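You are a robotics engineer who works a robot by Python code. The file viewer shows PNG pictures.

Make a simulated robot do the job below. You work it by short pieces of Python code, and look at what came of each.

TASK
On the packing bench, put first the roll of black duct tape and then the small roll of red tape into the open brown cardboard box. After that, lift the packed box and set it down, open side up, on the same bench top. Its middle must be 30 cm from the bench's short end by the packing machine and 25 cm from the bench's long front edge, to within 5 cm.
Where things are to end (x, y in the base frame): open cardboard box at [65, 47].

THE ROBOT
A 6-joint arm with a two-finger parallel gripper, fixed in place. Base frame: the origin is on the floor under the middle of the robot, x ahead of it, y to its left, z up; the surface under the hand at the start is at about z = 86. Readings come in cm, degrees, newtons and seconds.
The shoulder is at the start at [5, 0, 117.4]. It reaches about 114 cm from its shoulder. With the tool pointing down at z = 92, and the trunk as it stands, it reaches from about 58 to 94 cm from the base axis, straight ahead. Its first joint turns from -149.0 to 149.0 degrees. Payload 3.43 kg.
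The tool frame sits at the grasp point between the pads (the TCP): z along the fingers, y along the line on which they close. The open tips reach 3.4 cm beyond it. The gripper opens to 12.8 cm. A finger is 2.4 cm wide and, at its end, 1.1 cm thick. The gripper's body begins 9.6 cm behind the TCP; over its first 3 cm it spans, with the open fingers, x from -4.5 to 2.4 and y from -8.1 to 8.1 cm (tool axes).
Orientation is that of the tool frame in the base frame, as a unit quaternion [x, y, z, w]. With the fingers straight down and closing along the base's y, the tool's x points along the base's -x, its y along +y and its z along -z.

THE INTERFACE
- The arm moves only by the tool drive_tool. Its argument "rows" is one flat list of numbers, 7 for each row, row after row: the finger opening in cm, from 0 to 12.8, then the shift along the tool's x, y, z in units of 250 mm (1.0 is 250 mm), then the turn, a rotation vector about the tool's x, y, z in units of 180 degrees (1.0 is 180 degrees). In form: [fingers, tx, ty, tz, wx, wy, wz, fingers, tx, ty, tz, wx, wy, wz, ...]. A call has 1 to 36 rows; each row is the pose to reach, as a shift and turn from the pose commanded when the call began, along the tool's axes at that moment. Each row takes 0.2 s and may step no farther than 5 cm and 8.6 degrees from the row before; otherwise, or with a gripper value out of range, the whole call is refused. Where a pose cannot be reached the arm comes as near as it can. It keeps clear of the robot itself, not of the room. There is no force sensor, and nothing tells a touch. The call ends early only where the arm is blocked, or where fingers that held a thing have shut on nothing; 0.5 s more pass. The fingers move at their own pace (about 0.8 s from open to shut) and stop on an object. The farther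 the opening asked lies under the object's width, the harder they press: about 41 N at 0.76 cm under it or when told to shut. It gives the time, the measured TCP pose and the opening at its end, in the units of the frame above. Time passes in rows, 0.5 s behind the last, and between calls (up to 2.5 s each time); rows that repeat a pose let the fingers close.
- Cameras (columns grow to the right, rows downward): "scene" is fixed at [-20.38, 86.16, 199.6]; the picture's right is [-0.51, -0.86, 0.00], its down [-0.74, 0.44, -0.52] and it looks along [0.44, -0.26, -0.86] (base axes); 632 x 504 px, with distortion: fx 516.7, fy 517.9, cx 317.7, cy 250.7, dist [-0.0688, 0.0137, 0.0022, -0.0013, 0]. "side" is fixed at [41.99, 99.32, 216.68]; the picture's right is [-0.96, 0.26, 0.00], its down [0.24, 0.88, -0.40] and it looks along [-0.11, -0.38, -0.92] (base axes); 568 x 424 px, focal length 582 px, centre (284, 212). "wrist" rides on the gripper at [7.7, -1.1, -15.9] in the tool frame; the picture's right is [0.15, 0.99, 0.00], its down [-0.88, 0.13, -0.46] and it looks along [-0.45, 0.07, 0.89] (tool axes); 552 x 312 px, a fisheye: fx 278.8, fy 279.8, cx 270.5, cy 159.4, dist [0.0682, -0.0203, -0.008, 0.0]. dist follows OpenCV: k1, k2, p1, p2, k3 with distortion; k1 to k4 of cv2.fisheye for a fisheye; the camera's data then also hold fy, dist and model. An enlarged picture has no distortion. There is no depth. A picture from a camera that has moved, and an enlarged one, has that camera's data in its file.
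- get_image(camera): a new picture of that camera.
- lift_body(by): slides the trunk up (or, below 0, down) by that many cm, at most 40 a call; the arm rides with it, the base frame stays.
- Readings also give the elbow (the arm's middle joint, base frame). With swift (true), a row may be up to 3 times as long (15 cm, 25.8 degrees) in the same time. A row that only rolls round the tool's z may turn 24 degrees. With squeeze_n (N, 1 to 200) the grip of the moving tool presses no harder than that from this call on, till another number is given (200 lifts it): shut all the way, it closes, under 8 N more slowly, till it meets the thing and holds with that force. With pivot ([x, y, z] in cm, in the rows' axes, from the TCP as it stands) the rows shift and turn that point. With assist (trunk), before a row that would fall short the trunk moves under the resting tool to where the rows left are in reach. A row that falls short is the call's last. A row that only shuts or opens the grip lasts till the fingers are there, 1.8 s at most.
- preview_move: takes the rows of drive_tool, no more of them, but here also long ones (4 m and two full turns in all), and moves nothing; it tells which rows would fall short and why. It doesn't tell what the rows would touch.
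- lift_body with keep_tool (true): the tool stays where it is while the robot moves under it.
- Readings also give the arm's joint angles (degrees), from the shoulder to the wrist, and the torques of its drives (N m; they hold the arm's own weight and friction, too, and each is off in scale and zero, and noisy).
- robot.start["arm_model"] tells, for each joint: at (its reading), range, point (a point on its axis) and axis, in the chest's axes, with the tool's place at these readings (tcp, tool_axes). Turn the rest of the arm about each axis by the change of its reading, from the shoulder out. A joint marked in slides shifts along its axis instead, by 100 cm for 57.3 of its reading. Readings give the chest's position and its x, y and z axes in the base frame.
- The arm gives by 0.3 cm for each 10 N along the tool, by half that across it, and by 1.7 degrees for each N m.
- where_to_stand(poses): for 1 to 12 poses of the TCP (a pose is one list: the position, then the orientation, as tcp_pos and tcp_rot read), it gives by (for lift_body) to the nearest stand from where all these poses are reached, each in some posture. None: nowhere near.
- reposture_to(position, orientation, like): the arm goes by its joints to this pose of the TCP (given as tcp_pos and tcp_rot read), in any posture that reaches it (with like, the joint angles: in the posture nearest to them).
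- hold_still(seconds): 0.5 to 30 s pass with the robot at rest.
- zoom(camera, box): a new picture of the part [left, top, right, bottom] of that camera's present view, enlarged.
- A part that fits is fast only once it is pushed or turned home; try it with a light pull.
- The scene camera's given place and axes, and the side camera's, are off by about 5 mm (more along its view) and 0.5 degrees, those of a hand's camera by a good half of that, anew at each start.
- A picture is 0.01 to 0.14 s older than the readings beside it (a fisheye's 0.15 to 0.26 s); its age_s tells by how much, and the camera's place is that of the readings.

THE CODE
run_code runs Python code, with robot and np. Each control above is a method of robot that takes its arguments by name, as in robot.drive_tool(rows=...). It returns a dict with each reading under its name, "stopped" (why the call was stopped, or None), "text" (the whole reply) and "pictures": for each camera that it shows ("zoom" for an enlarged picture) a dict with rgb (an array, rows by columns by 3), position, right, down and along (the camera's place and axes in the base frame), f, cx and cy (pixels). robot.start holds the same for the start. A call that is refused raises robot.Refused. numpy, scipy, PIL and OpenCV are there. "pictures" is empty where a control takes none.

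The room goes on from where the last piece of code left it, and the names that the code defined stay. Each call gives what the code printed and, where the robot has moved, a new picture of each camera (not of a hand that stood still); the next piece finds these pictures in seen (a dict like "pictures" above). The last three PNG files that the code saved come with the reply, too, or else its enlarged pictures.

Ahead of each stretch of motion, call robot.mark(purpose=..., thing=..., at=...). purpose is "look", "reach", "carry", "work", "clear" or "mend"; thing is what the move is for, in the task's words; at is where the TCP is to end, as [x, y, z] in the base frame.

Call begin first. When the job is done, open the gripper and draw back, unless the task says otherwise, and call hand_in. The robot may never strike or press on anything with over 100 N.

Request:
begin()

```text
The code runs in /workdir/runs/start0.
t: 0.0
tcp_pos: [53.02, 62.95, 129.15]
tcp_rot: [-0.001, 1.0, 0.001, 0.0]
opening: 12.8
joint angles: [-52.6, 114.6, 0.0, 20.1, 0.0, -114.6, 52.6]
joint torques: [-0.45, 25.91, -0.57, 13.02, 0.03, -0.29, 0.06]
elbow: [47.38, 55.49, 149.52]
trunk travel left (down, up): [-64.9, 6.1]
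chest position: [-0.03, -0.01, 117.49]
chest axes: [[1.0, 0.0004, 0.0001], [-0.0004, 1.0, -0.0001], [-0.0001, 0.0001, 1.0]]
at 0 s; pictures: scene, wrist, side
```

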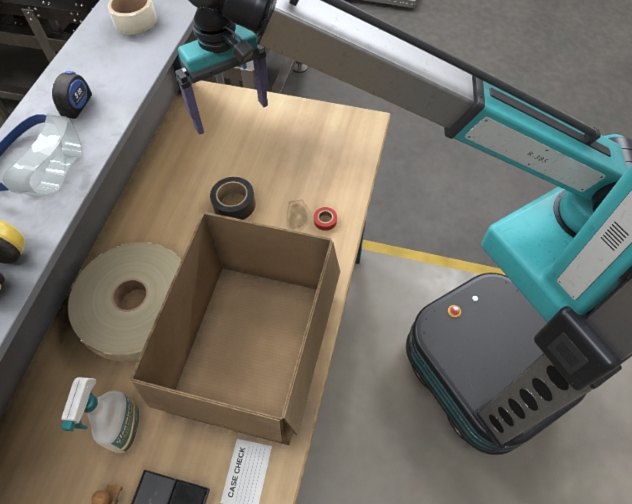

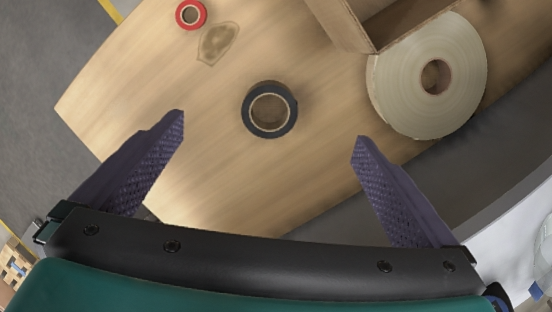

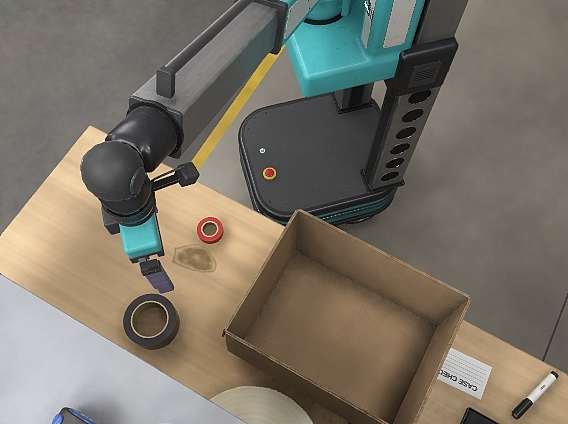

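```python
import json
s=robot.start
for k,v in s.items():
    if k!='pictures': print(k,':',v)
for c,p in s['pictures'].items():
    print(c,{k:v for k,v in p.items() if k!='rgb'})
from PIL import Image
for c in ['scene','side','wrist']:
    im=Image.fromarray(s['pictures'][c]['rgb']); im.resize((im.width*2,im.height*2),Image.LANCZOS).save(c+'0.png')
```

```text
stopped : None
text : t: 0.0
tcp_pos: [53.02, 62.95, 129.15]
tcp_rot: [-0.001, 1.0, 0.001, 0.0]
opening: 12.8
joint angles: [-52.6, 114.6, 0.0, 20.1, 0.0, -114.6, 52.6]
joint torques: [-0.45, 25.91, -0.57, 13.02, 0.03, -0.29, 0.06]
elbow: [47.38, 55.49, 149.52]
trunk travel left (down, up): [-64.9, 6.1]
chest position: [-0.03, -0.01, 117.49]
chest axes: [[1.0, 0.0004, 0.0001], [-0.0004, 1.0, -0.0001], [-0.0001, 0.0001, 1.0]]
t : 0.0
tcp_pos : [53.02, 62.95, 129.15]
tcp_rot : [-0.001, 1.0, 0.001, 0.0]
opening : 12.8
joint angles : [-52.6, 114.6, 0.0, 20.1, 0.0, -114.6, 52.6]
joint torques : [-0.45, 25.91, -0.57, 13.02, 0.03, -0.29, 0.06]
elbow : [47.38, 55.49, 149.52]
trunk travel left (down, up) : [-64.9, 6.1]
chest position : [-0.03, -0.01, 117.49]
chest axes : [[1.0, 0.0004, 0.0001], [-0.0004, 1.0, -0.0001], [-0.0001, 0.0001, 1.0]]
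arm_model : {'at': [-52.64, 114.63, 0.0, 20.06, -0.01, -114.62, 52.62], 'range': [[-147.0, 147.0], [38.0, 138.0], [0.0, 0.0], [0.0, 22.0], [-164.0, 164.0], [-115.0, 115.0], [-172.0, 172.0]], 'point': [[5.01, -0.01, -12.99], [5.01, -0.01, 0.01], [27.08, 28.89, 16.68], [47.5, 55.63, 32.1], [47.5, 55.63, 32.1], [53.01, 62.85, 36.27], [53.01, 62.85, 29.77]], 'axis': [[-0.0001, 0.0001, -1.0], [0.7948, -0.6068, -0.0001], [0.0, 0.0, 0.0], [0.5517, 0.7225, 0.4167], [0.5517, 0.7225, 0.4167], [0.7948, -0.6069, 0.0], [0.0, 0.0, -1.0]], 'slides': [False, False, False, True, False, False, False], 'tcp': [53.01, 62.86, 11.67], 'tool_axes': [[-1.0, -0.0003, 0.0], [-0.0003, 1.0, 0.0], [0.0, 0.0, -1.0]]}
scene {'position': array([-20.38,  86.16, 199.6 ]), 'right': array([-0.5123, -0.8588,  0.    ]), 'down': array([-0.7358,  0.439 , -0.5156]), 'along': array([ 0.4428, -0.2642, -0.8568]), 'f': 516.7, 'cx': 317.7, 'cy': 250.7, 'fy': 517.9, 'dist': array([-0.0688,  0.0137,  0.0022, -0.0013,  0.    ]), 'model': 'radial', 'age_s': 0.081}
wrist {'position': array([ 45.14,  61.75, 144.9 ]), 'right': array([-1.477e-01,  9.890e-01,  2.000e-04]), 'down': array([0.8806, 0.1315, 0.4551]), 'along': array([ 0.4501,  0.0674, -0.8904]), 'f': 278.8, 'cx': 270.5, 'cy': 159.4, 'fy': 279.8, 'dist': array([ 0.0682, -0.0203, -0.008 ,  0.    ]), 'model': 'fisheye', 'age_s': 0.162}
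side {'position': array([ 41.99,  99.32, 216.68]), 'right': array([-0.9645,  0.2639,  0.    ]), 'down': array([ 0.2421,  0.8848, -0.3982]), 'along': array([-0.1051, -0.3841, -0.9173]), 'f': 582.5, 'cx': 284.0, 'cy': 212.0, 'age_s': 0.064}
at 0 s; pictures: scene0.png, side0.png, wrist0.png
```

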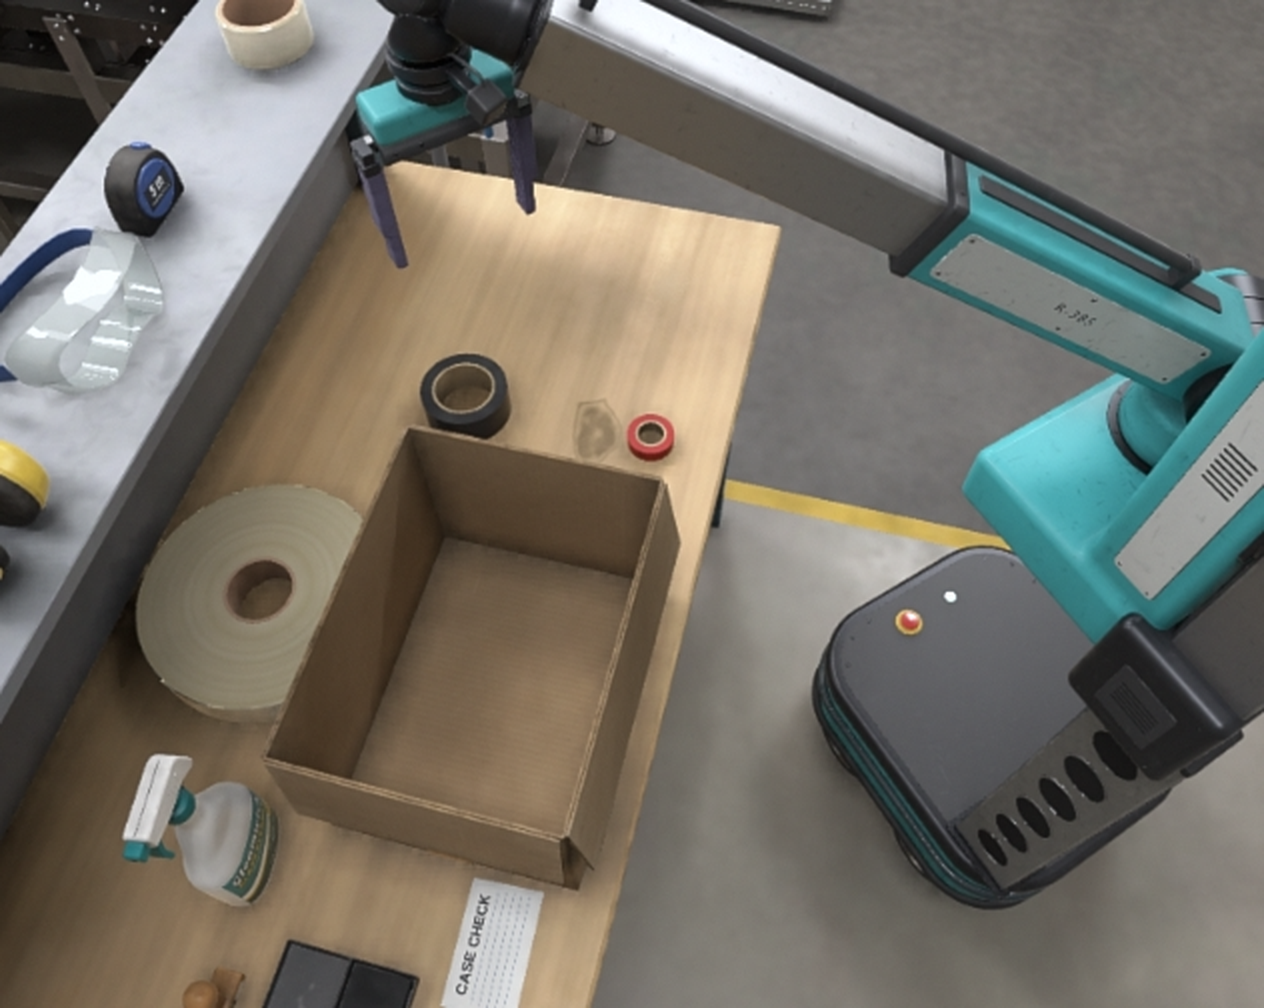

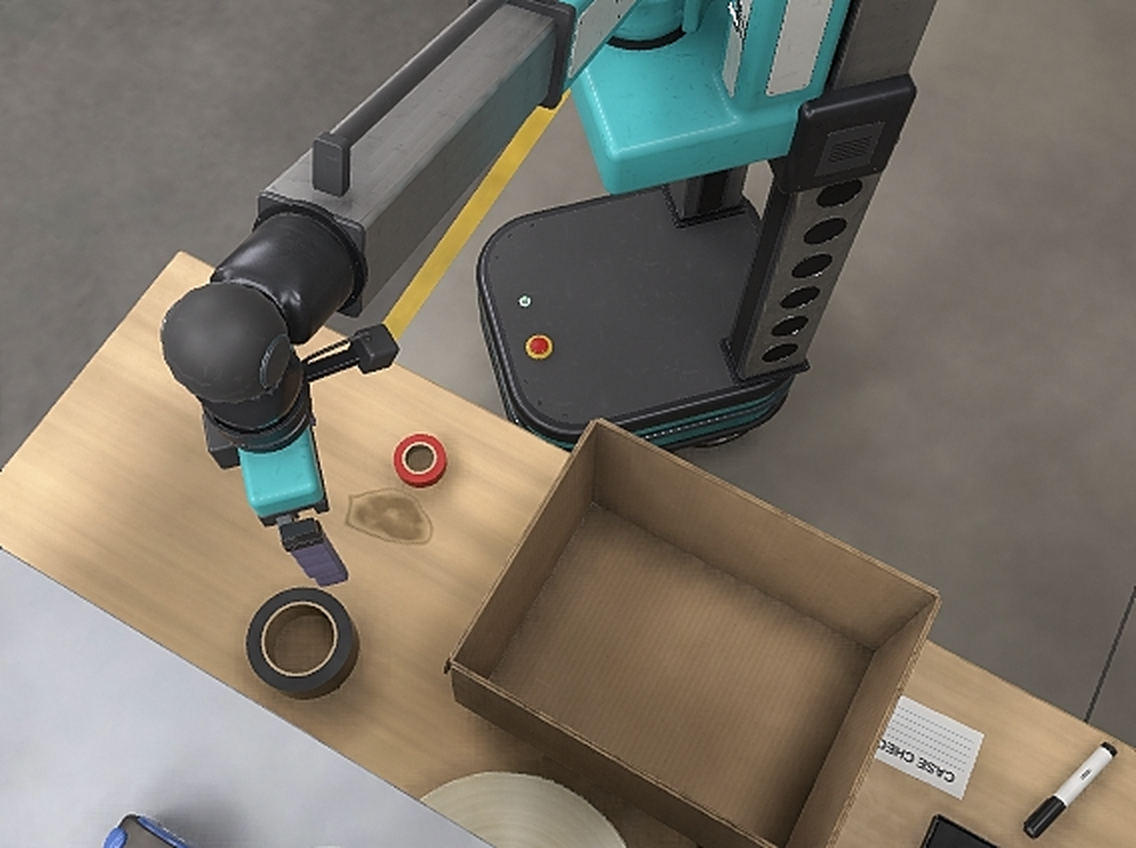

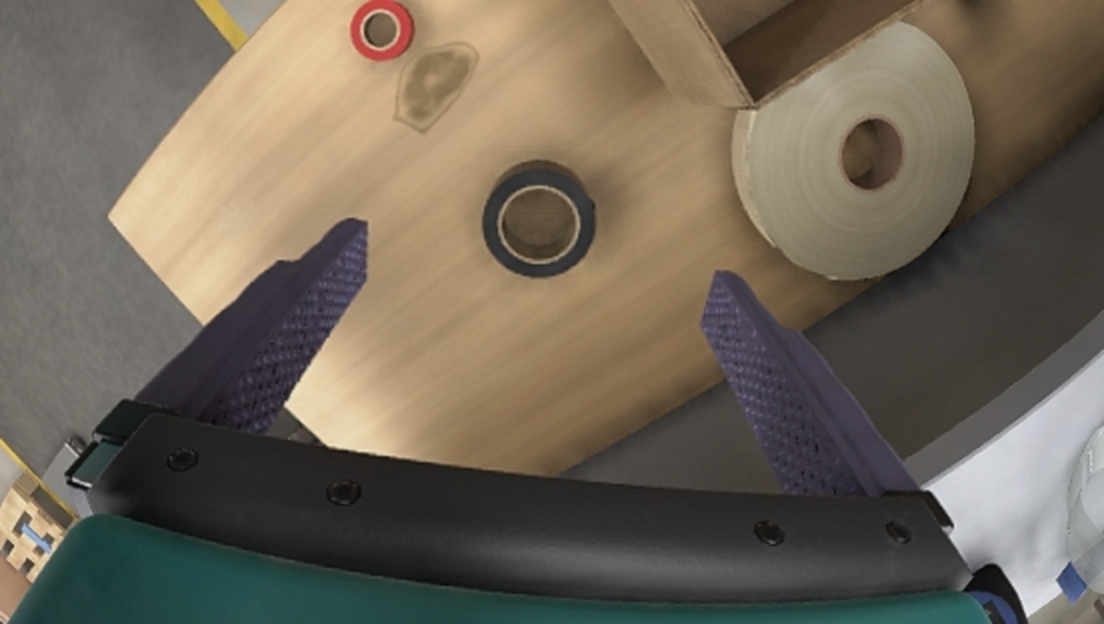

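```python
import cv2
from scipy.spatial.transform import Rotation as Rot
def ray(p,u,v):
    f=p['f'];fy=p.get('fy',f)
    K=np.array([[f,0,p['cx']],[0,fy,p['cy']],[0,0,1.]])
    pt=np.array([[[u,v]]],float)
    m=p.get('model')
    if m=='fisheye': x,y=cv2.fisheye.undistortPoints(pt,K,np.array(p['dist'],float))[0,0]
    elif p.get('dist') is not None: x,y=cv2.undistortPoints(pt,K,np.array(p['dist'],float))[0,0]
    else: x,y=(u-p['cx'])/f,(v-p['cy'])/fy
    d=x*np.array(p['right'])+y*np.array(p['down'])+np.array(p['along'])
    return np.array(p['position'],float),d/np.linalg.norm(d)
def onz(p,u,v,z):
    o,d=ray(p,u,v); return o+d*(z-o[2])/d[2]
def tri(obs):
    A=np.zeros((3,3));b=np.zeros(3);rs=[]
    for p,u,v in obs:
        o,d=ray(p,u,v);M=np.eye(3)-np.outer(d,d);A+=M;b+=M@o;rs.append((o,M))
    X=np.linalg.solve(A,b)
    return X.round(2),[round(float(np.linalg.norm(M@(X-o))),2) for o,M in rs]
def proj(p,X):
    X=np.atleast_2d(np.array(X,float))-np.array(p['position'])
    C=np.stack([X@np.array(p['right']),X@np.array(p['down']),X@np.array(p['along'])],1)
    f=p['f'];fy=p.get('fy',f)
    K=np.array([[f,0,p['cx']],[0,fy,p['cy']],[0,0,1.]])
    if p.get('model')=='fisheye': return cv2.fisheye.projectPoints(C[None],np.zeros(3),np.zeros(3),K,np.array(p['dist'],float))[0][0]
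    dist=np.array(p['dist'],float) if p.get('dist') is not None else np.zeros(5)
    return cv2.projectPoints(C,np.zeros(3),np.zeros(3),K,dist)[0][:,0]
P0=s['pictures'];sc,sd,wr=P0['scene'],P0['side'],P0['wrist']
print('corner',tri([(sc,390,113),(sd,90,125.5),(wr,54,108)]))
print('red',tri([(sc,325.3,216.5),(sd,209.5,229),(wr,190,15)]))
print('black',tri([(sc,231.7,194),(sd,149.5,319),(wr,269,111.5)]))
print('box A',tri([(sc,205,214),(sd,225.5,331),(wr,377,53)]))
print('box B',tri([(sc,331.5,239.5),(sd,298.5,209.5)]))
print('box C',tri([(sc,283,420),(sd,469.5,297.5)]))
print('in A',tri([(sc,222,267.5),(sd,245,342)]))
for a in [(sc,132,380)]: print(onz(*a,101))
Z={}
Z['sc_box']=robot.zoom(camera='scene',box=[110,190,370,460])['pictures']['zoom']
Z['sd_box']=robot.zoom(camera='side',box=[205,195,495,424])['pictures']['zoom']
Z['wr_box']=robot.zoom(camera='wrist',box=[280,0,500,150])['pictures']['zoom']
for k,p in Z.items(): print(k,p['rgb'].shape,{kk:v for kk,v in p.items() if kk!='rgb'})
```

```text
corner (array([69.4 ,  6.77, 85.17]), [0.68, 0.22, 0.73])
red (array([45.12, 45.26, 88.32]), [0.46, 0.38, 0.6])
black (array([62.07, 63.6 , 91.33]), [0.32, 0.43, 0.51])
box A (array([ 46.02,  74.85, 110.46]), [0.51, 0.36, 0.41])
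box B (array([ 26.81,  54.77, 109.89]), [0.07, 0.07])
box C (array([  0.42,  80.62, 109.04]), [0.07, 0.07])
in A (array([43.58, 74.37, 91.15]), [0.54, 0.54])
[ 23.92884975 101.97184143 101.        ]
sc_box (504, 632, 3) {'position': array([-20.38,  86.16, 199.6 ]), 'right': array([-0.5123, -0.8588,  0.    ]), 'down': array([-0.7358,  0.439 , -0.5156]), 'along': array([ 0.4428, -0.2642, -0.8568]), 'f': 951.4, 'cx': 461.8, 'cy': 113.1, 'age_s': 0.081}
sd_box (424, 568, 3) {'position': array([ 41.99,  99.32, 216.68]), 'right': array([-0.9645,  0.2639,  0.    ]), 'down': array([ 0.2421,  0.8848, -0.3982]), 'along': array([-0.1051, -0.3841, -0.9173]), 'f': 1078.5, 'cx': 161.8, 'cy': 31.5, 'age_s': 0.064}
wr_box (552, 552, 3) {'position': array([ 45.14,  61.75, 144.9 ]), 'right': array([-1.477e-01,  9.890e-01,  2.000e-04]), 'down': array([0.8806, 0.1315, 0.4551]), 'along': array([ 0.4501,  0.0674, -0.8904]), 'f': 480.8, 'cx': -16.5, 'cy': 480.5, 'age_s': 0.162}
at 0 s; pictures: 002_zoom.png, 003_zoom.png, 004_zoom.png
```

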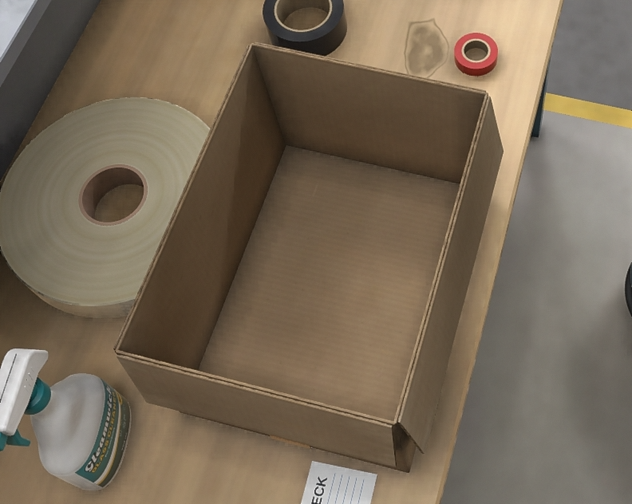

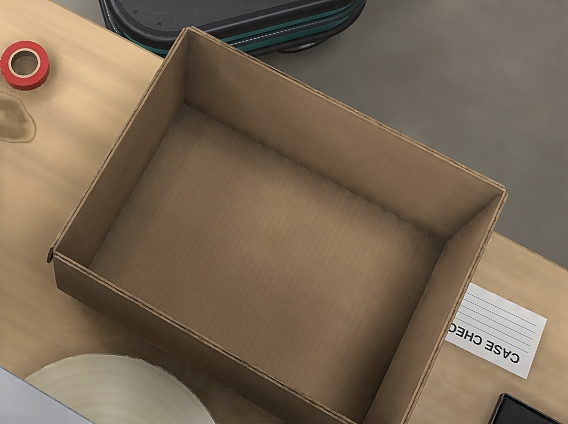

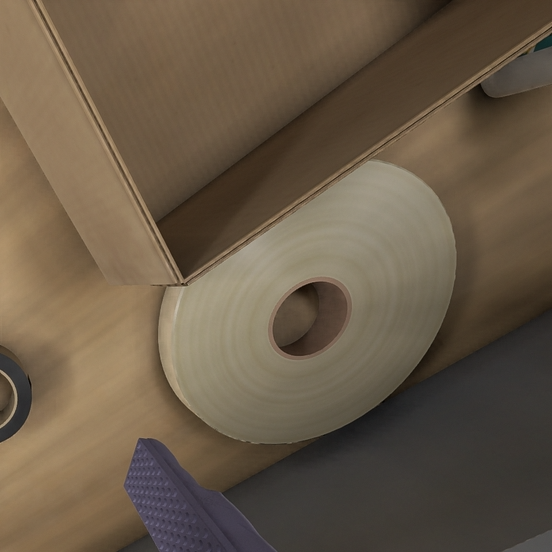

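```python
def zm(name,cam,u,v,h):
    W,H={'scene':(632,504),'side':(568,424),'wrist':(552,312)}[cam]
    w=h*(W/H if cam!='wrist' else 1)
    l=int(max(0,min(W-2*w,u-w)));t=int(max(0,min(H-2*h,v-h)))
    Z[name]=robot.zoom(camera=cam,box=[l,t,int(l+2*w),int(t+2*h)])['pictures']['zoom'];return Z[name]
zm('scA','scene',222,210,42);zm('scB','scene',320,240,42);zm('scC','scene',270,425,42)
```

```text
at 0 s; pictures: 005_zoom.png, 006_zoom.png, 007_zoom.png
```

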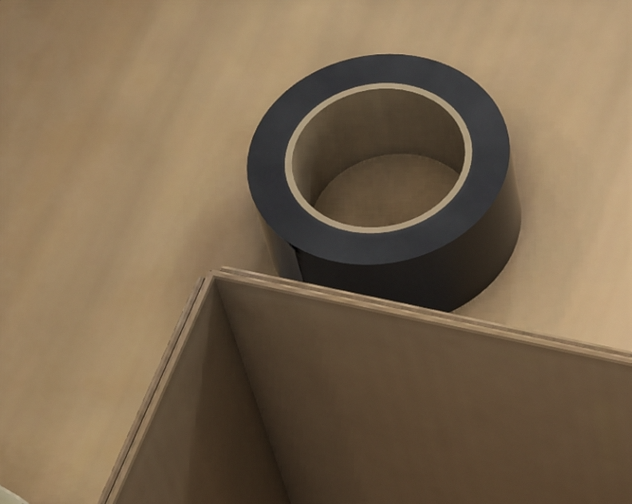

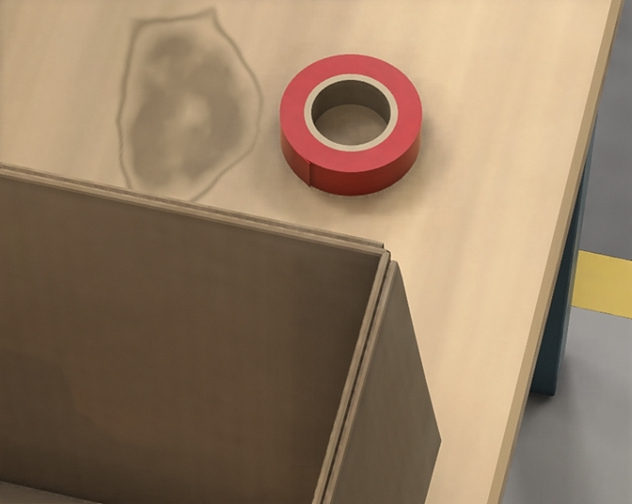

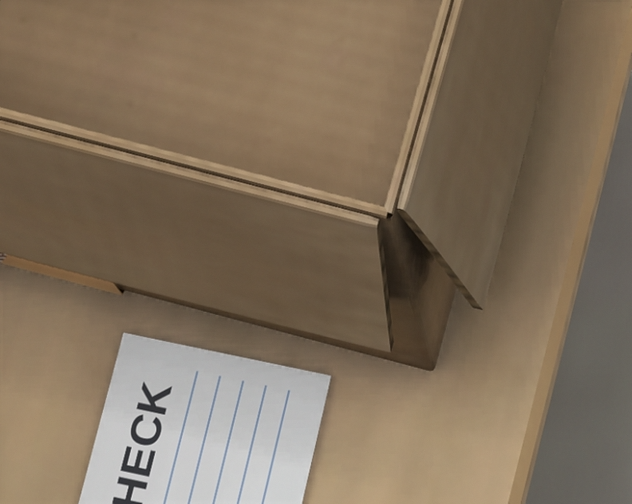

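```python
zm('sdA','side',190,325,55);zm('sdB','side',255,235,50);zm('sdC','side',460,335,60)
```

```text
at 0 s; pictures: 008_zoom.png, 009_zoom.png, 010_zoom.png
```

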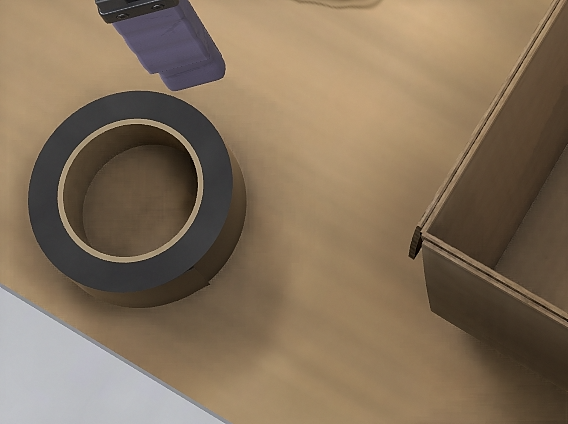

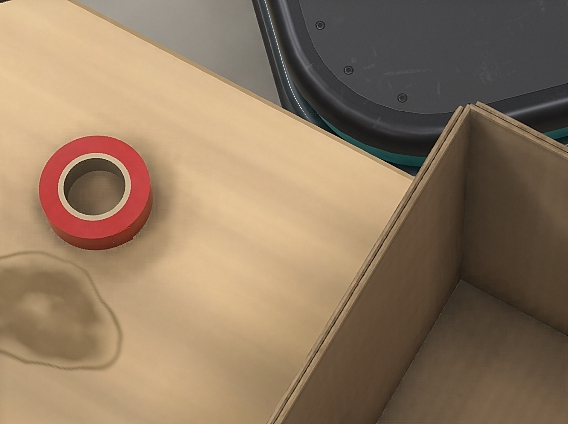

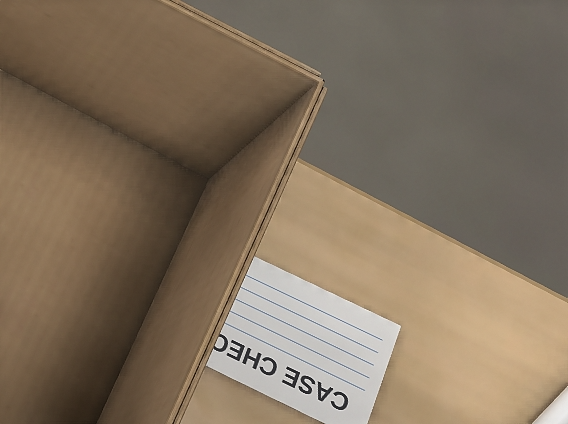

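```python
zm('wrK','wrist',269,110,42);zm('wrR','wrist',203,35,35);zm('scD','scene',150,385,42)
```

```text
at 0 s; pictures: 011_zoom.png, 012_zoom.png, 013_zoom.png
```

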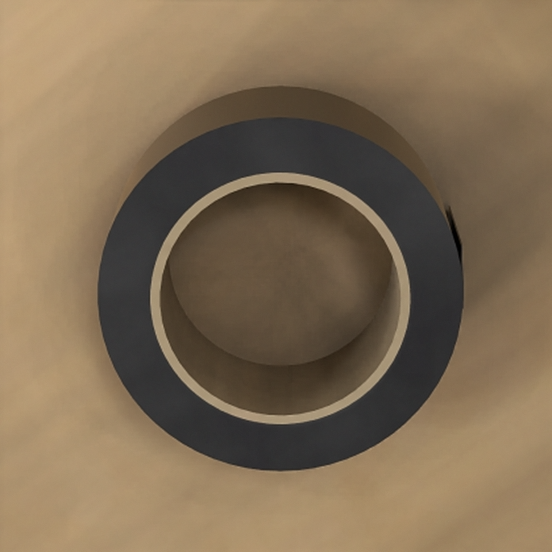

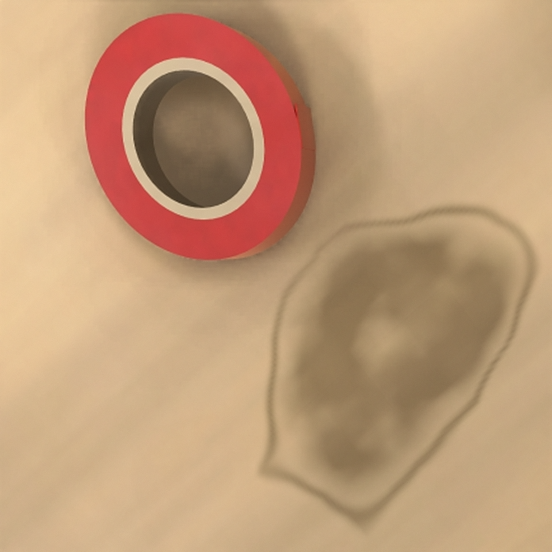

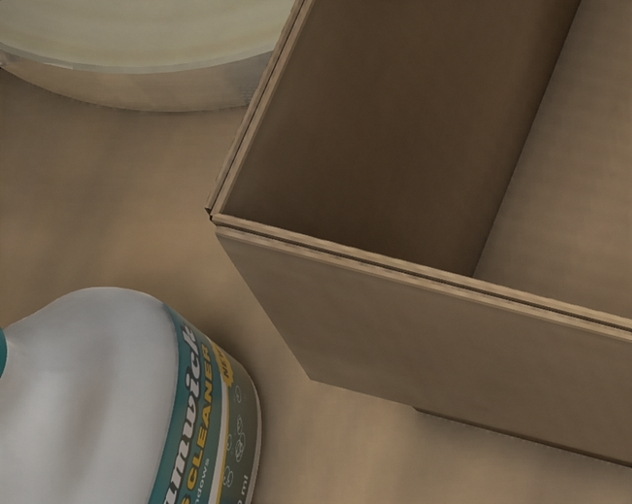

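```python
zm('scF','scene',225,100,45);zm('sdF','side',150,270,36);zm('scE','scene',380,125,42)
```

```text
at 0 s; pictures: 014_zoom.png, 015_zoom.png, 016_zoom.png
```

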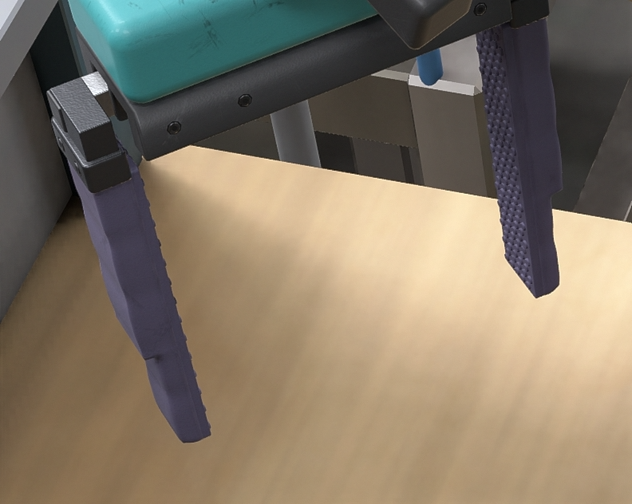

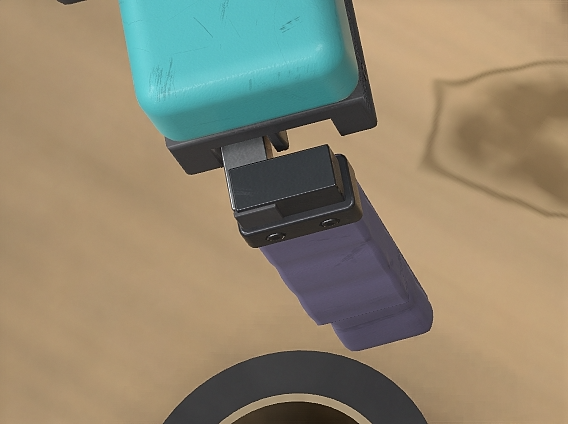

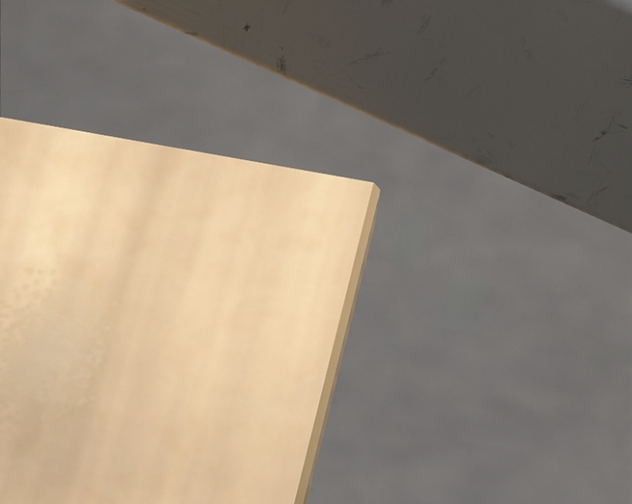

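```python
zm('sdE','side',90,140,36);zm('wrE','wrist',65,108,30);zm('wrA','wrist',365,45,35)
```

```text
at 0 s; pictures: 017_zoom.png, 018_zoom.png, 019_zoom.png
```

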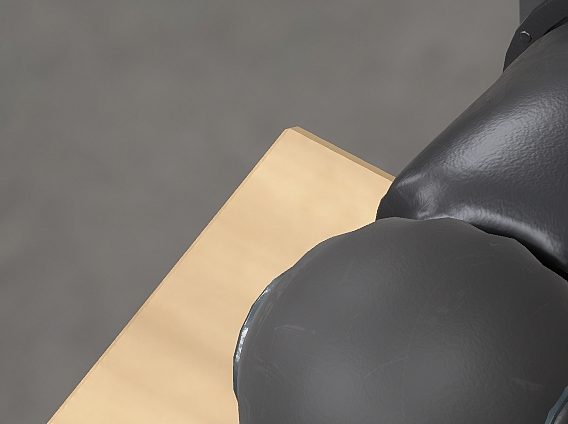

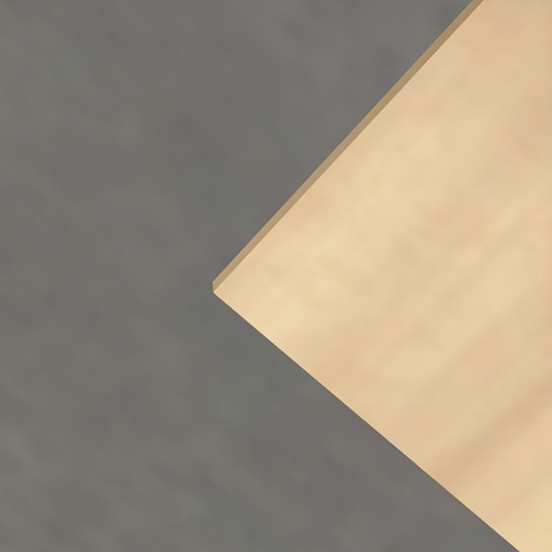

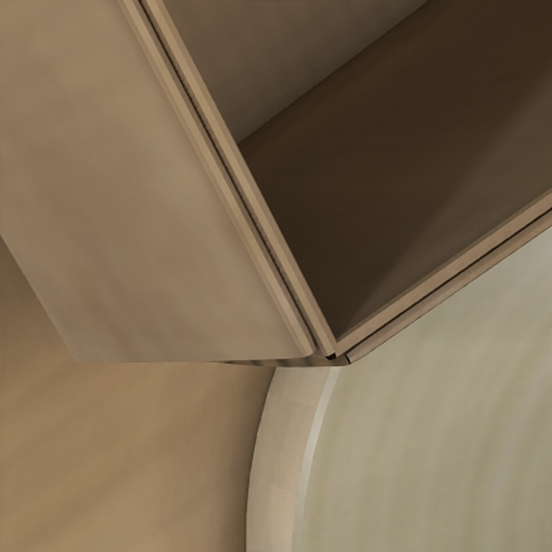

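```python
from scipy.optimize import least_squares
obs={'E':[('scE',373,182),('sdE',289,128),('wrE',215,293)],
'red':[('scB',351,113),('sdB',94.5,186),('wrR',193,138)],
'blk':[('scA',378.5,157.5),('sdA',130.5,190),('wrK',280.5,301)],
'A':[('scA',216,277),('sdA',428,231),('wrA',338,342)],
'B':[('scB',380,257),('sdB',470,110)],
'C':[('scC',385,205),('sdC',316,85)],
's1':[('scB',214,8),('sdF',437,82),('wrR',262,469)],
's2':[('scB',135,21),('sdF',423,167),('wrR',365,524)]}
known=[('scF',520.5,280,[53.02,56.55,125.75]),('scF',211,435,[52.0,69.35,125.8]),('sdF',390,341,[53.02,70.3,125.9])]
def corr(p,c):
    q=dict(p);R=Rot.from_rotvec(np.radians(c[3:]))
    q['position']=np.array(p['position'])+c[:3]
    for k in['right','down','along']:q[k]=R.apply(p[k])
    return q
names=list(obs);ci={'sc':0,'sd':1,'wr':2}
X0=np.array([tri([(Z[a],u,v) for a,u,v in obs[n]])[0] for n in names])
for n in names: print(n,tri([(Z[a],u,v) for a,u,v in obs[n]]))
def res(x):
    C=x[:18].reshape(3,6);X=x[18:].reshape(-1,3);r=[]
    for n,P in zip(names,X):
        for a,u,v in obs[n]:
            o,d=ray(corr(Z[a],C[ci[a[:2]]]),u,v);r+=list(np.cross(P-o,d)/0.08)
    for a,u,v,P in known:
        o,d=ray(corr(Z[a],C[ci[a[:2]]]),u,v);r+=list(np.cross(np.array(P)-o,d)/0.2)
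    for i,k in enumerate([1,1,.55]): r+=list(C[i,:3]/(0.45*k))+list(C[i,3:]/(0.35*k))
    zz=[X[names.index(n),2] for n in['E','s1','s2']]
    r+=[(zz[0]-zz[1])/.1,(zz[2]-zz[1])/.1,(zz[1]-86)/.4]
    return np.array(r)
sol=least_squares(res,np.r_[np.zeros(18),X0.ravel()])
CC=sol.x[:18].reshape(3,6);PT=dict(zip(names,sol.x[18:].reshape(-1,3)))
print(CC.round(2),sol.cost,np.abs(sol.fun).max())
for n in names:print(n,PT[n].round(2))
def cz(a): return corr(Z[a],CC[ci[a[:2]]])
zr=np.mean([PT[n][2] for n in 'ABC']);PT['D']=onz(cz('scD'),223,213,zr);print('D',PT['D'])
for a,b in['AB','BC','CD','DA']:
    d=PT[b]-PT[a];print(a,b,np.linalg.norm(d).round(2),np.degrees(np.arctan2(d[1],d[0])).round(1))
zb=PT['blk'][2]
print('blk OD',np.linalg.norm(onz(cz('wrK'),98,295,zb)-onz(cz('wrK'),463,295,zb)),'ID',np.linalg.norm(onz(cz('wrK'),160,298,zb)-onz(cz('wrK'),401,298,zb)))
zb=PT['red'][2]
print('red OD',np.linalg.norm(onz(cz('scB'),280,113,zb)-onz(cz('scB'),422,113,zb)))
print('flap A short',tri([(cz('wrA'),78,361),(cz('sdA'),409,255)]))
print('floor B',onz(cz('sdB'),461,280,86.6),'floor C',onz(cz('sdC'),208,178,86.6),'outer C',onz(cz('scC'),434,371,86))
```

```text
E (array([69.48,  6.95, 85.32]), [0.6, 0.16, 0.62])
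red (array([45.05, 45.26, 88.31]), [0.44, 0.38, 0.6])
blk (array([62.11, 63.69, 91.43]), [0.43, 0.35, 0.47])
A (array([ 45.81,  74.84, 110.73]), [0.4, 0.27, 0.34])
B (array([ 26.88,  54.98, 109.56]), [0.02, 0.02])
C (array([  0.9 ,  80.8 , 109.28]), [0.0, 0.0])
s1 (array([54.12, 47.02, 86.57]), [0.51, 0.35, 0.6])
s2 (array([55.33, 50.42, 86.61]), [0.49, 0.37, 0.58])
[[ 0.24  0.13  0.13  0.37  0.19  0.06]
 [-0.11  0.35 -0.07  0.12  0.07 -0.2 ]
 [-0.01 -0.06 -0.07 -0.01 -0.13  0.08]] 3.94379767419948 1.0523083805281823
E [68.81  8.31 86.14]
red [44.95 45.67 87.91]
blk [62.16 64.09 90.8 ]
A [ 45.79  75.29 110.15]
B [ 26.56  55.88 109.94]
C [  0.77  81.57 109.65]
s1 [54.04 47.43 86.14]
s2 [55.27 50.83 86.14]
D [ 20.00302317 100.9959924  109.91488518]
A B 27.33 -134.7
B C 36.4 135.1
C D 27.34 45.3
D A 36.41 -44.9
blk OD 11.527878811846143 ID 7.617663658693292
red OD 6.192122289674695
flap A short (array([47.48, 73.53, 98.38]), [0.02, 0.02])
floor B [26.54631455 56.04507903 86.6       ] floor C [ 0.8646458  81.47824136 86.6       ] outer C [ 0.31768278 81.5702775  86.        ]
at 0 s; pictures: none, as the robot has not moved
```

```python
zm('sdW','side',150,160,85);zm('scW','scene',260,50,60);zm('scW2','scene',440,90,80)
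```

```text
at 0 s; pictures: 020_zoom.png, 021_zoom.png, 022_zoom.png
```

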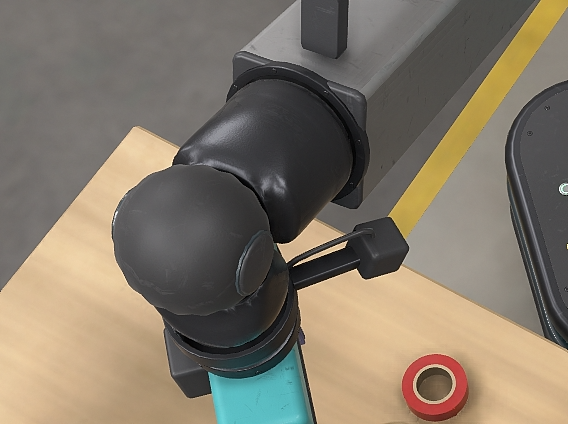

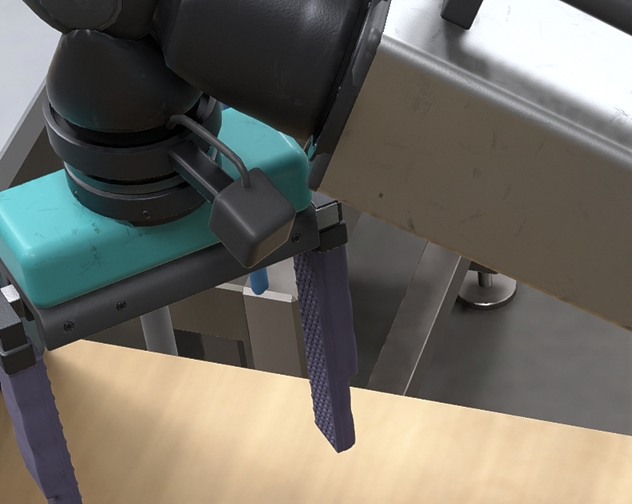

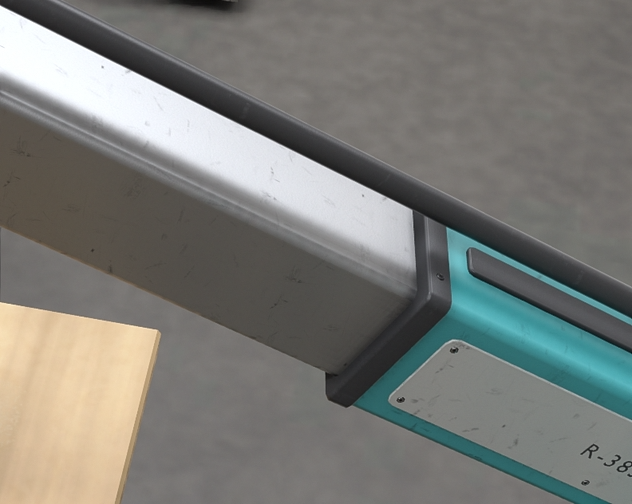

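```python
Wc=np.array([52.99,62.86,153.76]);ax=np.array([0.5517,0.7225,0.4167]);sx=np.array([0.7948,-0.6068,0]);up=np.cross(sx,ax)
print(up)
def armc(X):d=np.array(X)-Wc;return np.round([d@ax,d@sx,d@up],2)
X,e=tri([(cz('sdW'),359,208),(cz('scW'),313,190)]);print('tube lower corner',armc(X),e)
def onplane(p,u,v,P,n):
    o,d=ray(p,u,v);return o+d*((P-o)@n)/(d@n)
for uv in[(233,55),(364,98),(358,209)]:print(armc(onplane(cz('sdW'),*uv,Wc-10*ax,ax)))
X,e=tri([(cz('sdW'),380,247),(cz('scW'),252,217)]);print('cam centre',X,e, X-np.array(s['tcp_pos']))
E=PT['E'];ea=np.array([-1,1,0])/2**.5;eb=np.array([1,1,0])/2**.5
def bc(X):d=np.array(X)-E;return np.round([d@ea,d@eb,X[2]],1)
scc,sdc,wrc=corr(sc,CC[0]),corr(sd,CC[1]),corr(wr,CC[2])
print('front edge',bc(onz(cz('scC'),518,503,86.1)),bc(onz(cz('sdC'),567,301,86.1)),'end edge',bc(onz(cz('scF'),191,146,86.1)))
print('back edge',bc(onz(scc,178,96,86.1)),bc(onz(scc,0,420,86.1)),bc(onz(wrc,280,236,86.1)),bc(onz(wrc,550,57,86.1)))
for z in[100,105,110,115,120,125]:
    print(z,bc(onz(sdc,0,274,z)),bc(onz(sdc,245,423,z)),bc(onz(scc,0,345,z)),bc(onz(scc,190,15,z)),bc(onz(wrc,465,243,z)))
print('big roll',tri([(cz('sc_box'),114,195),(cz('wr_box'),310,318)]))
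X,_=tri([(cz('sc_box'),114,195),(cz('wr_box'),310,318)]);print(bc(X),[ (bc(onz(cz('wr_box'),u,v,X[2])),round(np.linalg.norm(onz(cz('wr_box'),u,v,X[2])-X),1)) for u,v in[(456,250),(270,444),(372,160),(187,290)]])
for n in 'ABCD':print(n,bc(PT[n]))
print('blk',bc(PT['blk']),'red',bc(PT['red']),'target',bc([65,47,86]))
# flap of front wall: end face lies in plane a = a(C)
for uv in[(397,209),(404,210),(476,309),(483,308)]:print(bc(onplane(cz('scC'),*uv,PT['C'],ea)))
for uv in[(398,263),(441,440)]:print(bc(onplane(cz('scB'),*uv,PT['B'],ea)))
print('AB flap',bc([47.48,73.53,98.38]))
print('AD flap',bc(onplane(cz('sdA'),431,311,np.array([0,0,98.3]),np.array([0,0,1]))))
print('CD flap',bc(onz(cz('scD'),310,378,98.3)))
```

```text
[-0.25285356 -0.33119316  0.90901456]
tube lower corner [-10.34  -3.64  -3.59] [0.05, 0.05]
[-10.     3.73   3.72]
[-10.    -3.83   3.92]
[-10.    -3.77  -3.43]
cam centre [ 44.66  61.7  146.57] [0.01, 0.01] [-8.36 -1.25 17.42]
front edge [103.7  -0.7  86.1] [122.4  -0.4  86.1] end edge [ 0.1 61.4 86.1]
back edge [ 8.5 66.  86.1] [111.5  66.4  86.1] [24.3 66.4 86.1] [119.7  66.2  86.1]
100 [ 14.5  43.  100. ] [ 73.9  42.9 100. ] [ 98.8  65.6 100. ] [-13.4  67.6 100. ] [ 67.5  90.1 100. ]
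105 [ 17.4  43.1 105. ] [ 74.4  43.1 105. ] [ 99.7  61.9 105. ] [ -6.9  63.9 105. ] [ 66.1  82.4 105. ]
110 [ 20.4  43.2 110. ] [ 74.8  43.2 110. ] [100.7  58.2 110. ] [ -0.3  60.1 110. ] [ 64.6  74.7 110. ]
115 [ 23.4  43.3 115. ] [ 75.2  43.3 115. ] [101.7  54.6 115. ] [  6.3  56.3 115. ] [ 63.2  66.9 115. ]
120 [ 26.3  43.4 120. ] [ 75.6  43.4 120. ] [102.6  50.9 120. ] [ 12.9  52.5 120. ] [ 61.7  59.2 120. ]
125 [ 29.3  43.6 125. ] [ 76.   43.5 125. ] [103.6  47.2 125. ] [ 19.5  48.7 125. ] [ 60.2  51.5 125. ]
big roll (array([47.9 , 97.63, 90.81]), [0.0, 0.0])
[77.9 48.4 90.8] [(array([92.1, 50.6, 90.8]), np.float64(14.3)), (array([69. , 60. , 90.8]), np.float64(14.7)), (array([87.5, 37.8, 90.8]), np.float64(14.3)), (array([68.5, 37.9, 90.8]), np.float64(14.1))]
A [ 63.6  31.1 110.2]
B [ 63.5   3.8 109.9]
C [ 99.9   3.7 109.7]
D [100.   31.  109.9]
blk [44.1 34.7 90.8] red [43.3  9.5 87.9] target [30.  24.7 86. ]
[ 99.9   3.3 109.6]
[ 99.9   3.1 109.7]
[99.9  1.4 97.7]
[99.9  1.2 98.2]
[ 63.5   3.2 109.7]
[63.5  1.2 97.9]
AB flap [61.2 31.  98.4]
AD flap [63.7 32.9 98.3]
CD flap [102.1  30.9  98.3]
at 0 s; pictures: none, as the robot has not moved
```

```python
from scipy.ndimage import gaussian_filter1d
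def W(a,b,z): return np.array([E[0],E[1],0])+a*ea+b*eb+np.array([0,0,z])
R0=Rot.from_quat([0,1,0,0])
def RY(y): return Rot.from_euler('z',y,degrees=True)*R0
cmd={'p':np.array([53.0,62.92,129.15]),'R':RY(0),'g':12.8}
def path(pts,vmax=3.6,rnd=3.0,nmin=4,acc=0.9,dec=0.6):
    """polyline from the commanded place, corners rounded by rnd cm, eased speed; gives positions and path fractions"""
    P=[cmd['p']]+[np.array(p,float) for p in pts];D=[P[0]]
    rn=np.broadcast_to(rnd,(max(len(P)-2,0),)) if np.ndim(rnd)==0 else rnd
    for i in range(1,len(P)-1):
        l0=np.linalg.norm(P[i]-D[-1]);l1=np.linalg.norm(P[i+1]-P[i])
        r0=min(rn[i-1],l0*.98);r1=min(rn[i-1],l1*(.98 if i==len(P)-2 else .5))
        a=P[i]+(D[-1]-P[i])/l0*r0;b=P[i]+(P[i+1]-P[i])/l1*r1
        for t in np.linspace(0,1,20):D.append((1-t)**2*a+2*t*(1-t)*P[i]+t*t*b)
    D=np.array(D+[P[-1]]);S=np.r_[0,np.cumsum(np.linalg.norm(np.diff(D,axis=0),axis=1))];L=S[-1]
    ss=np.linspace(0,L,2001);sm=(ss[1:]+ss[:-1])/2
    v=np.minimum(vmax,np.minimum(np.sqrt(2*acc*sm),np.sqrt(2*dec*(L-sm))))
    T=np.r_[0,np.cumsum(np.diff(ss)/v)];n=max(nmin,int(np.ceil(T[-1])))
    si=np.interp(np.linspace(0,T[-1],n+1)[1:],T,ss)
    return np.stack([np.interp(si,S,D[:,k]) for k in range(3)],1),si/L
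def sst(x):x=np.clip(x,0,1);return x*x*(3-2*x)
def plan(pts,R=None,g=None,rr=(0,.8),gr=(0,.8),**k):
    P,f=path(pts,**k);R=cmd['R'] if R is None else R;g=cmd['g'] if g is None else g
    rv=(cmd['R'].inv()*R).as_rotvec()
    return [(p,cmd['R']*Rot.from_rotvec(rv*sst((x-rr[0])/(rr[1]-rr[0]))),cmd['g']+(g-cmd['g'])*float(np.clip((x-gr[0])/(gr[1]-gr[0]),0,1))) for p,x in zip(P,f)]
def torows(pl):
    r=[]
    for p,R,g in pl:
        r+=[float(np.clip(g,0,12.8))]+list(cmd['R'].inv().apply(p-cmd['p'])/25)+list((cmd['R'].inv()*R).as_rotvec()/np.pi)
    return [float(x) for x in r]
def go(pl,**k):
    global last
    last=robot.drive_tool(rows=torows(pl),**k)
    cmd['p'],cmd['R'],cmd['g']=pl[-1]
    Rm=Rot.from_quat(last['tcp_rot'])
    print(len(pl),'rows; stopped',last['stopped'],'t',last['t'],'tcp',last['tcp_pos'],'abz',bc(last['tcp_pos']),'err',(np.array(last['tcp_pos'])-cmd['p']).round(2),'rot err',np.degrees((cmd['R'].inv()*Rm).as_rotvec()).round(2),'open',last['opening'])
    print('  q',last['joint angles'],'tau',last['joint torques'],'chest',last['chest position'])
    return last
bk=bc(PT['blk']);rd=bc(PT['red'])
pl=plan([W(bk[0],bk[1],106),W(bk[0],bk[1],96.5)],R=RY(45),rnd=8,rr=(0,.75))
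print(len(pl),robot.preview_move(rows=torows(pl))['text'])
key=[W(44.1,34.7,91),W(47,31,118),W(86,17,118),W(86,17,91.5),W(86,17,117),W(43.3,9.5,117),W(43.3,9.5,90),W(73.8,17,117),W(73.8,17,90.4),W(83,3.2,117),W(83,3.2,105),W(31,10.5,112),W(31,10.5,105),W(31,10.5,120)]
print(robot.preview_move(rows=torows([(p,RY(45),12.8) for p in key[:9]]))['text'])
print(robot.preview_move(rows=torows([(p,RY(45),12.8) for p in key[9:]]))['text'])
```

```text
15 would fall short: row 4, 5, 6, 7, 8, 9, 10, 11, 12, 13, 14, 15 (row 4: the arm would meet the robot's body; short by 0.6 cm and 1.0 degrees; another posture of the arm reaches the last pose; with assist the robot looks for a place from which the rows are in reach)
would fall short: row 1, 2, 3, 4, 5, 6, 7, 8, 9 (row 1: the arm would meet the robot's body; short by 32.9 cm and 38.0 degrees; another posture of the arm reaches the last pose; with assist the robot looks for a place from which the rows are in reach)
would fall short: row 1, 2, 3, 4, 5 (row 1: the arm would meet the robot's body; short by 24.7 cm and 26.0 degrees; no clear posture reaches the last pose from here; it does with the tool turned by [11.0, -11.0, 0.0] degrees about the base axes; with assist the robot looks for a place from which the rows are in reach)
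at 0 s; pictures: scene, wrist, side
```

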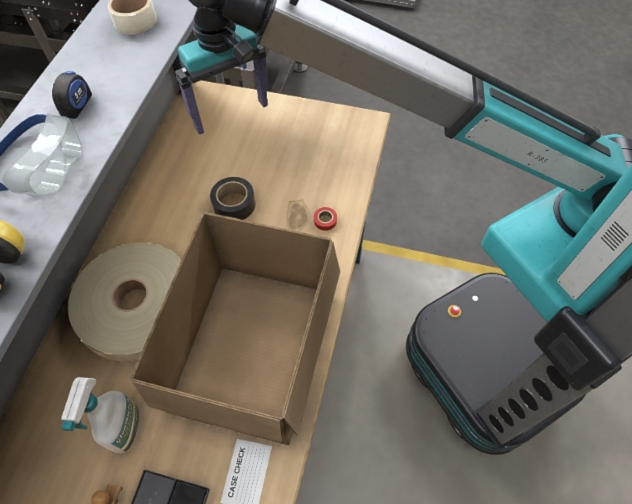

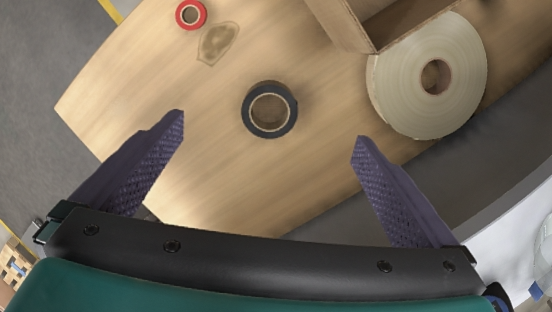

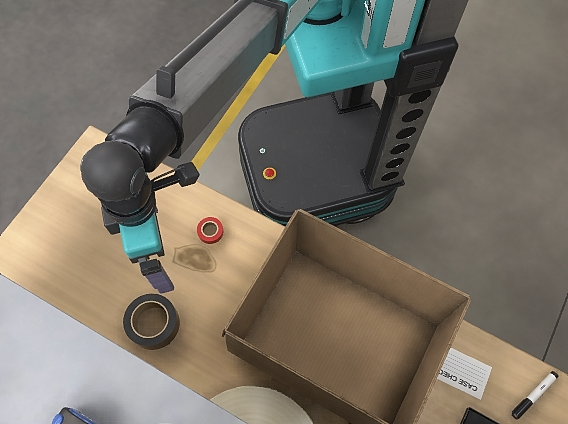

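```python
pl=plan([W(bk[0],bk[1],105),W(bk[0],bk[1],96.5)],R=RY(0),rnd=8)
print(len(pl),robot.preview_move(rows=torows(pl))['text'])
key=[(W(44.1,34.7,91),0),(W(46,29,119),0),(W(84,15,119),0),(W(84,15,91.6),0),(W(84,15,117),0),(W(43.3,9.5,117),-45),(W(43.3,9.5,90),-45),(W(45,10,117),-45),(W(73,16,117),-45),(W(73,16,90.4),-45),(W(73,16,117),-45),(W(83,3.2,117),-45),(W(83,3.2,105),-45),(W(83,3.2,113),-45),(W(31,10.5,113),-45),(W(31,10.5,105),-45),(W(31,10.5,119),-45)]
print(robot.preview_move(rows=torows([(p,RY(y),12.8) for p,y in key[:10]]))['text'])
print(robot.preview_move(rows=torows([(p,RY(y),12.8) for p,y in key[10:]]))['text'])
print([tuple(bc(p)) for p,_,_ in pl])
```

```text
15 every row is in reach
every row is in reach
every row is in reach
[(np.float64(49.7), np.float64(27.6), np.float64(128.7)), (np.float64(49.4), np.float64(27.9), np.float64(127.5)), (np.float64(48.9), np.float64(28.5), np.float64(125.5)), (np.float64(48.3), np.float64(29.3), np.float64(122.8)), (np.float64(47.5), np.float64(30.3), np.float64(119.6)), (np.float64(46.8), np.float64(31.3), np.float64(116.4)), (np.float64(46.0), np.float64(32.3), np.float64(113.1)), (np.float64(45.3), np.float64(33.2), np.float64(109.9)), (np.float64(44.8), np.float64(33.9), np.float64(106.6)), (np.float64(44.4), np.float64(34.3), np.float64(103.6)), (np.float64(44.2), np.float64(34.6), np.float64(101.1)), (np.float64(44.1), np.float64(34.7), np.float64(99.1)), (np.float64(44.1), np.float64(34.7), np.float64(97.7)), (np.float64(44.1), np.float64(34.7), np.float64(96.8)), (np.float64(44.1), np.float64(34.7), np.float64(96.5))]
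at 0 s; pictures: scene, wrist, side
```

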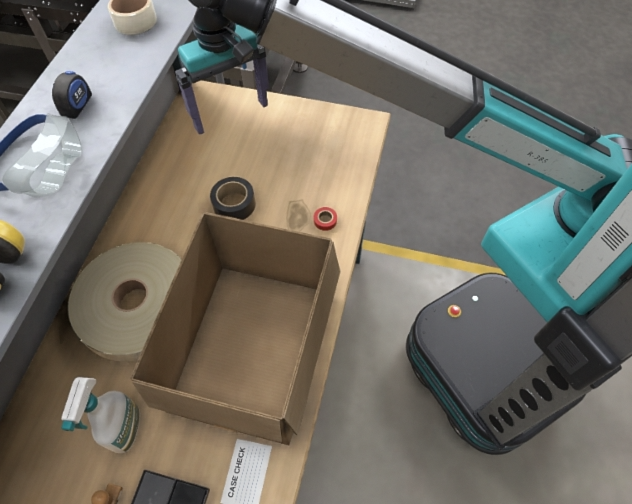

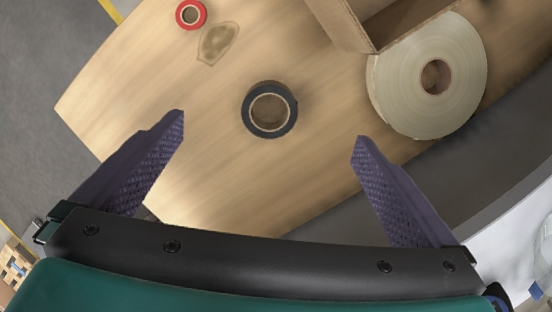

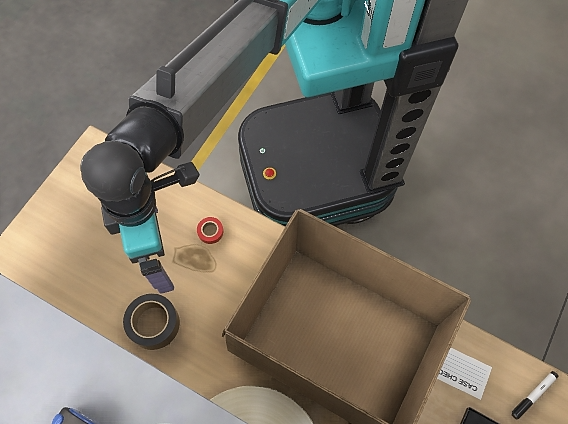

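```python
robot.mark(purpose='reach',thing='roll of black duct tape',at=[float(x) for x in W(bk[0],bk[1],91.0)])
r=go(pl)
zm('wrK2','wrist',275,165,150);zm('scK2','scene',228,185,55);zm('sdK2','side',160,310,55)
```

```text
15 rows; stopped None t 3.3 tcp [62.04, 64.05, 96.47] abz [44.2 34.6 96.5] err [-0.12  0.02 -0.03] rot err [-0.11  0.   -0.11] open 12.8
  q [-48.2, 92.4, 0.0, 19.4, 0.0, -92.5, 48.2] tau [-0.13, 27.73, -0.27, 1.9, 0.06, -0.24, 0.18] chest [-0.03, -0.02, 117.49]
at 3 s; pictures: scene, wrist, side, 032_zoom.png, 033_zoom.png, 034_zoom.png
```

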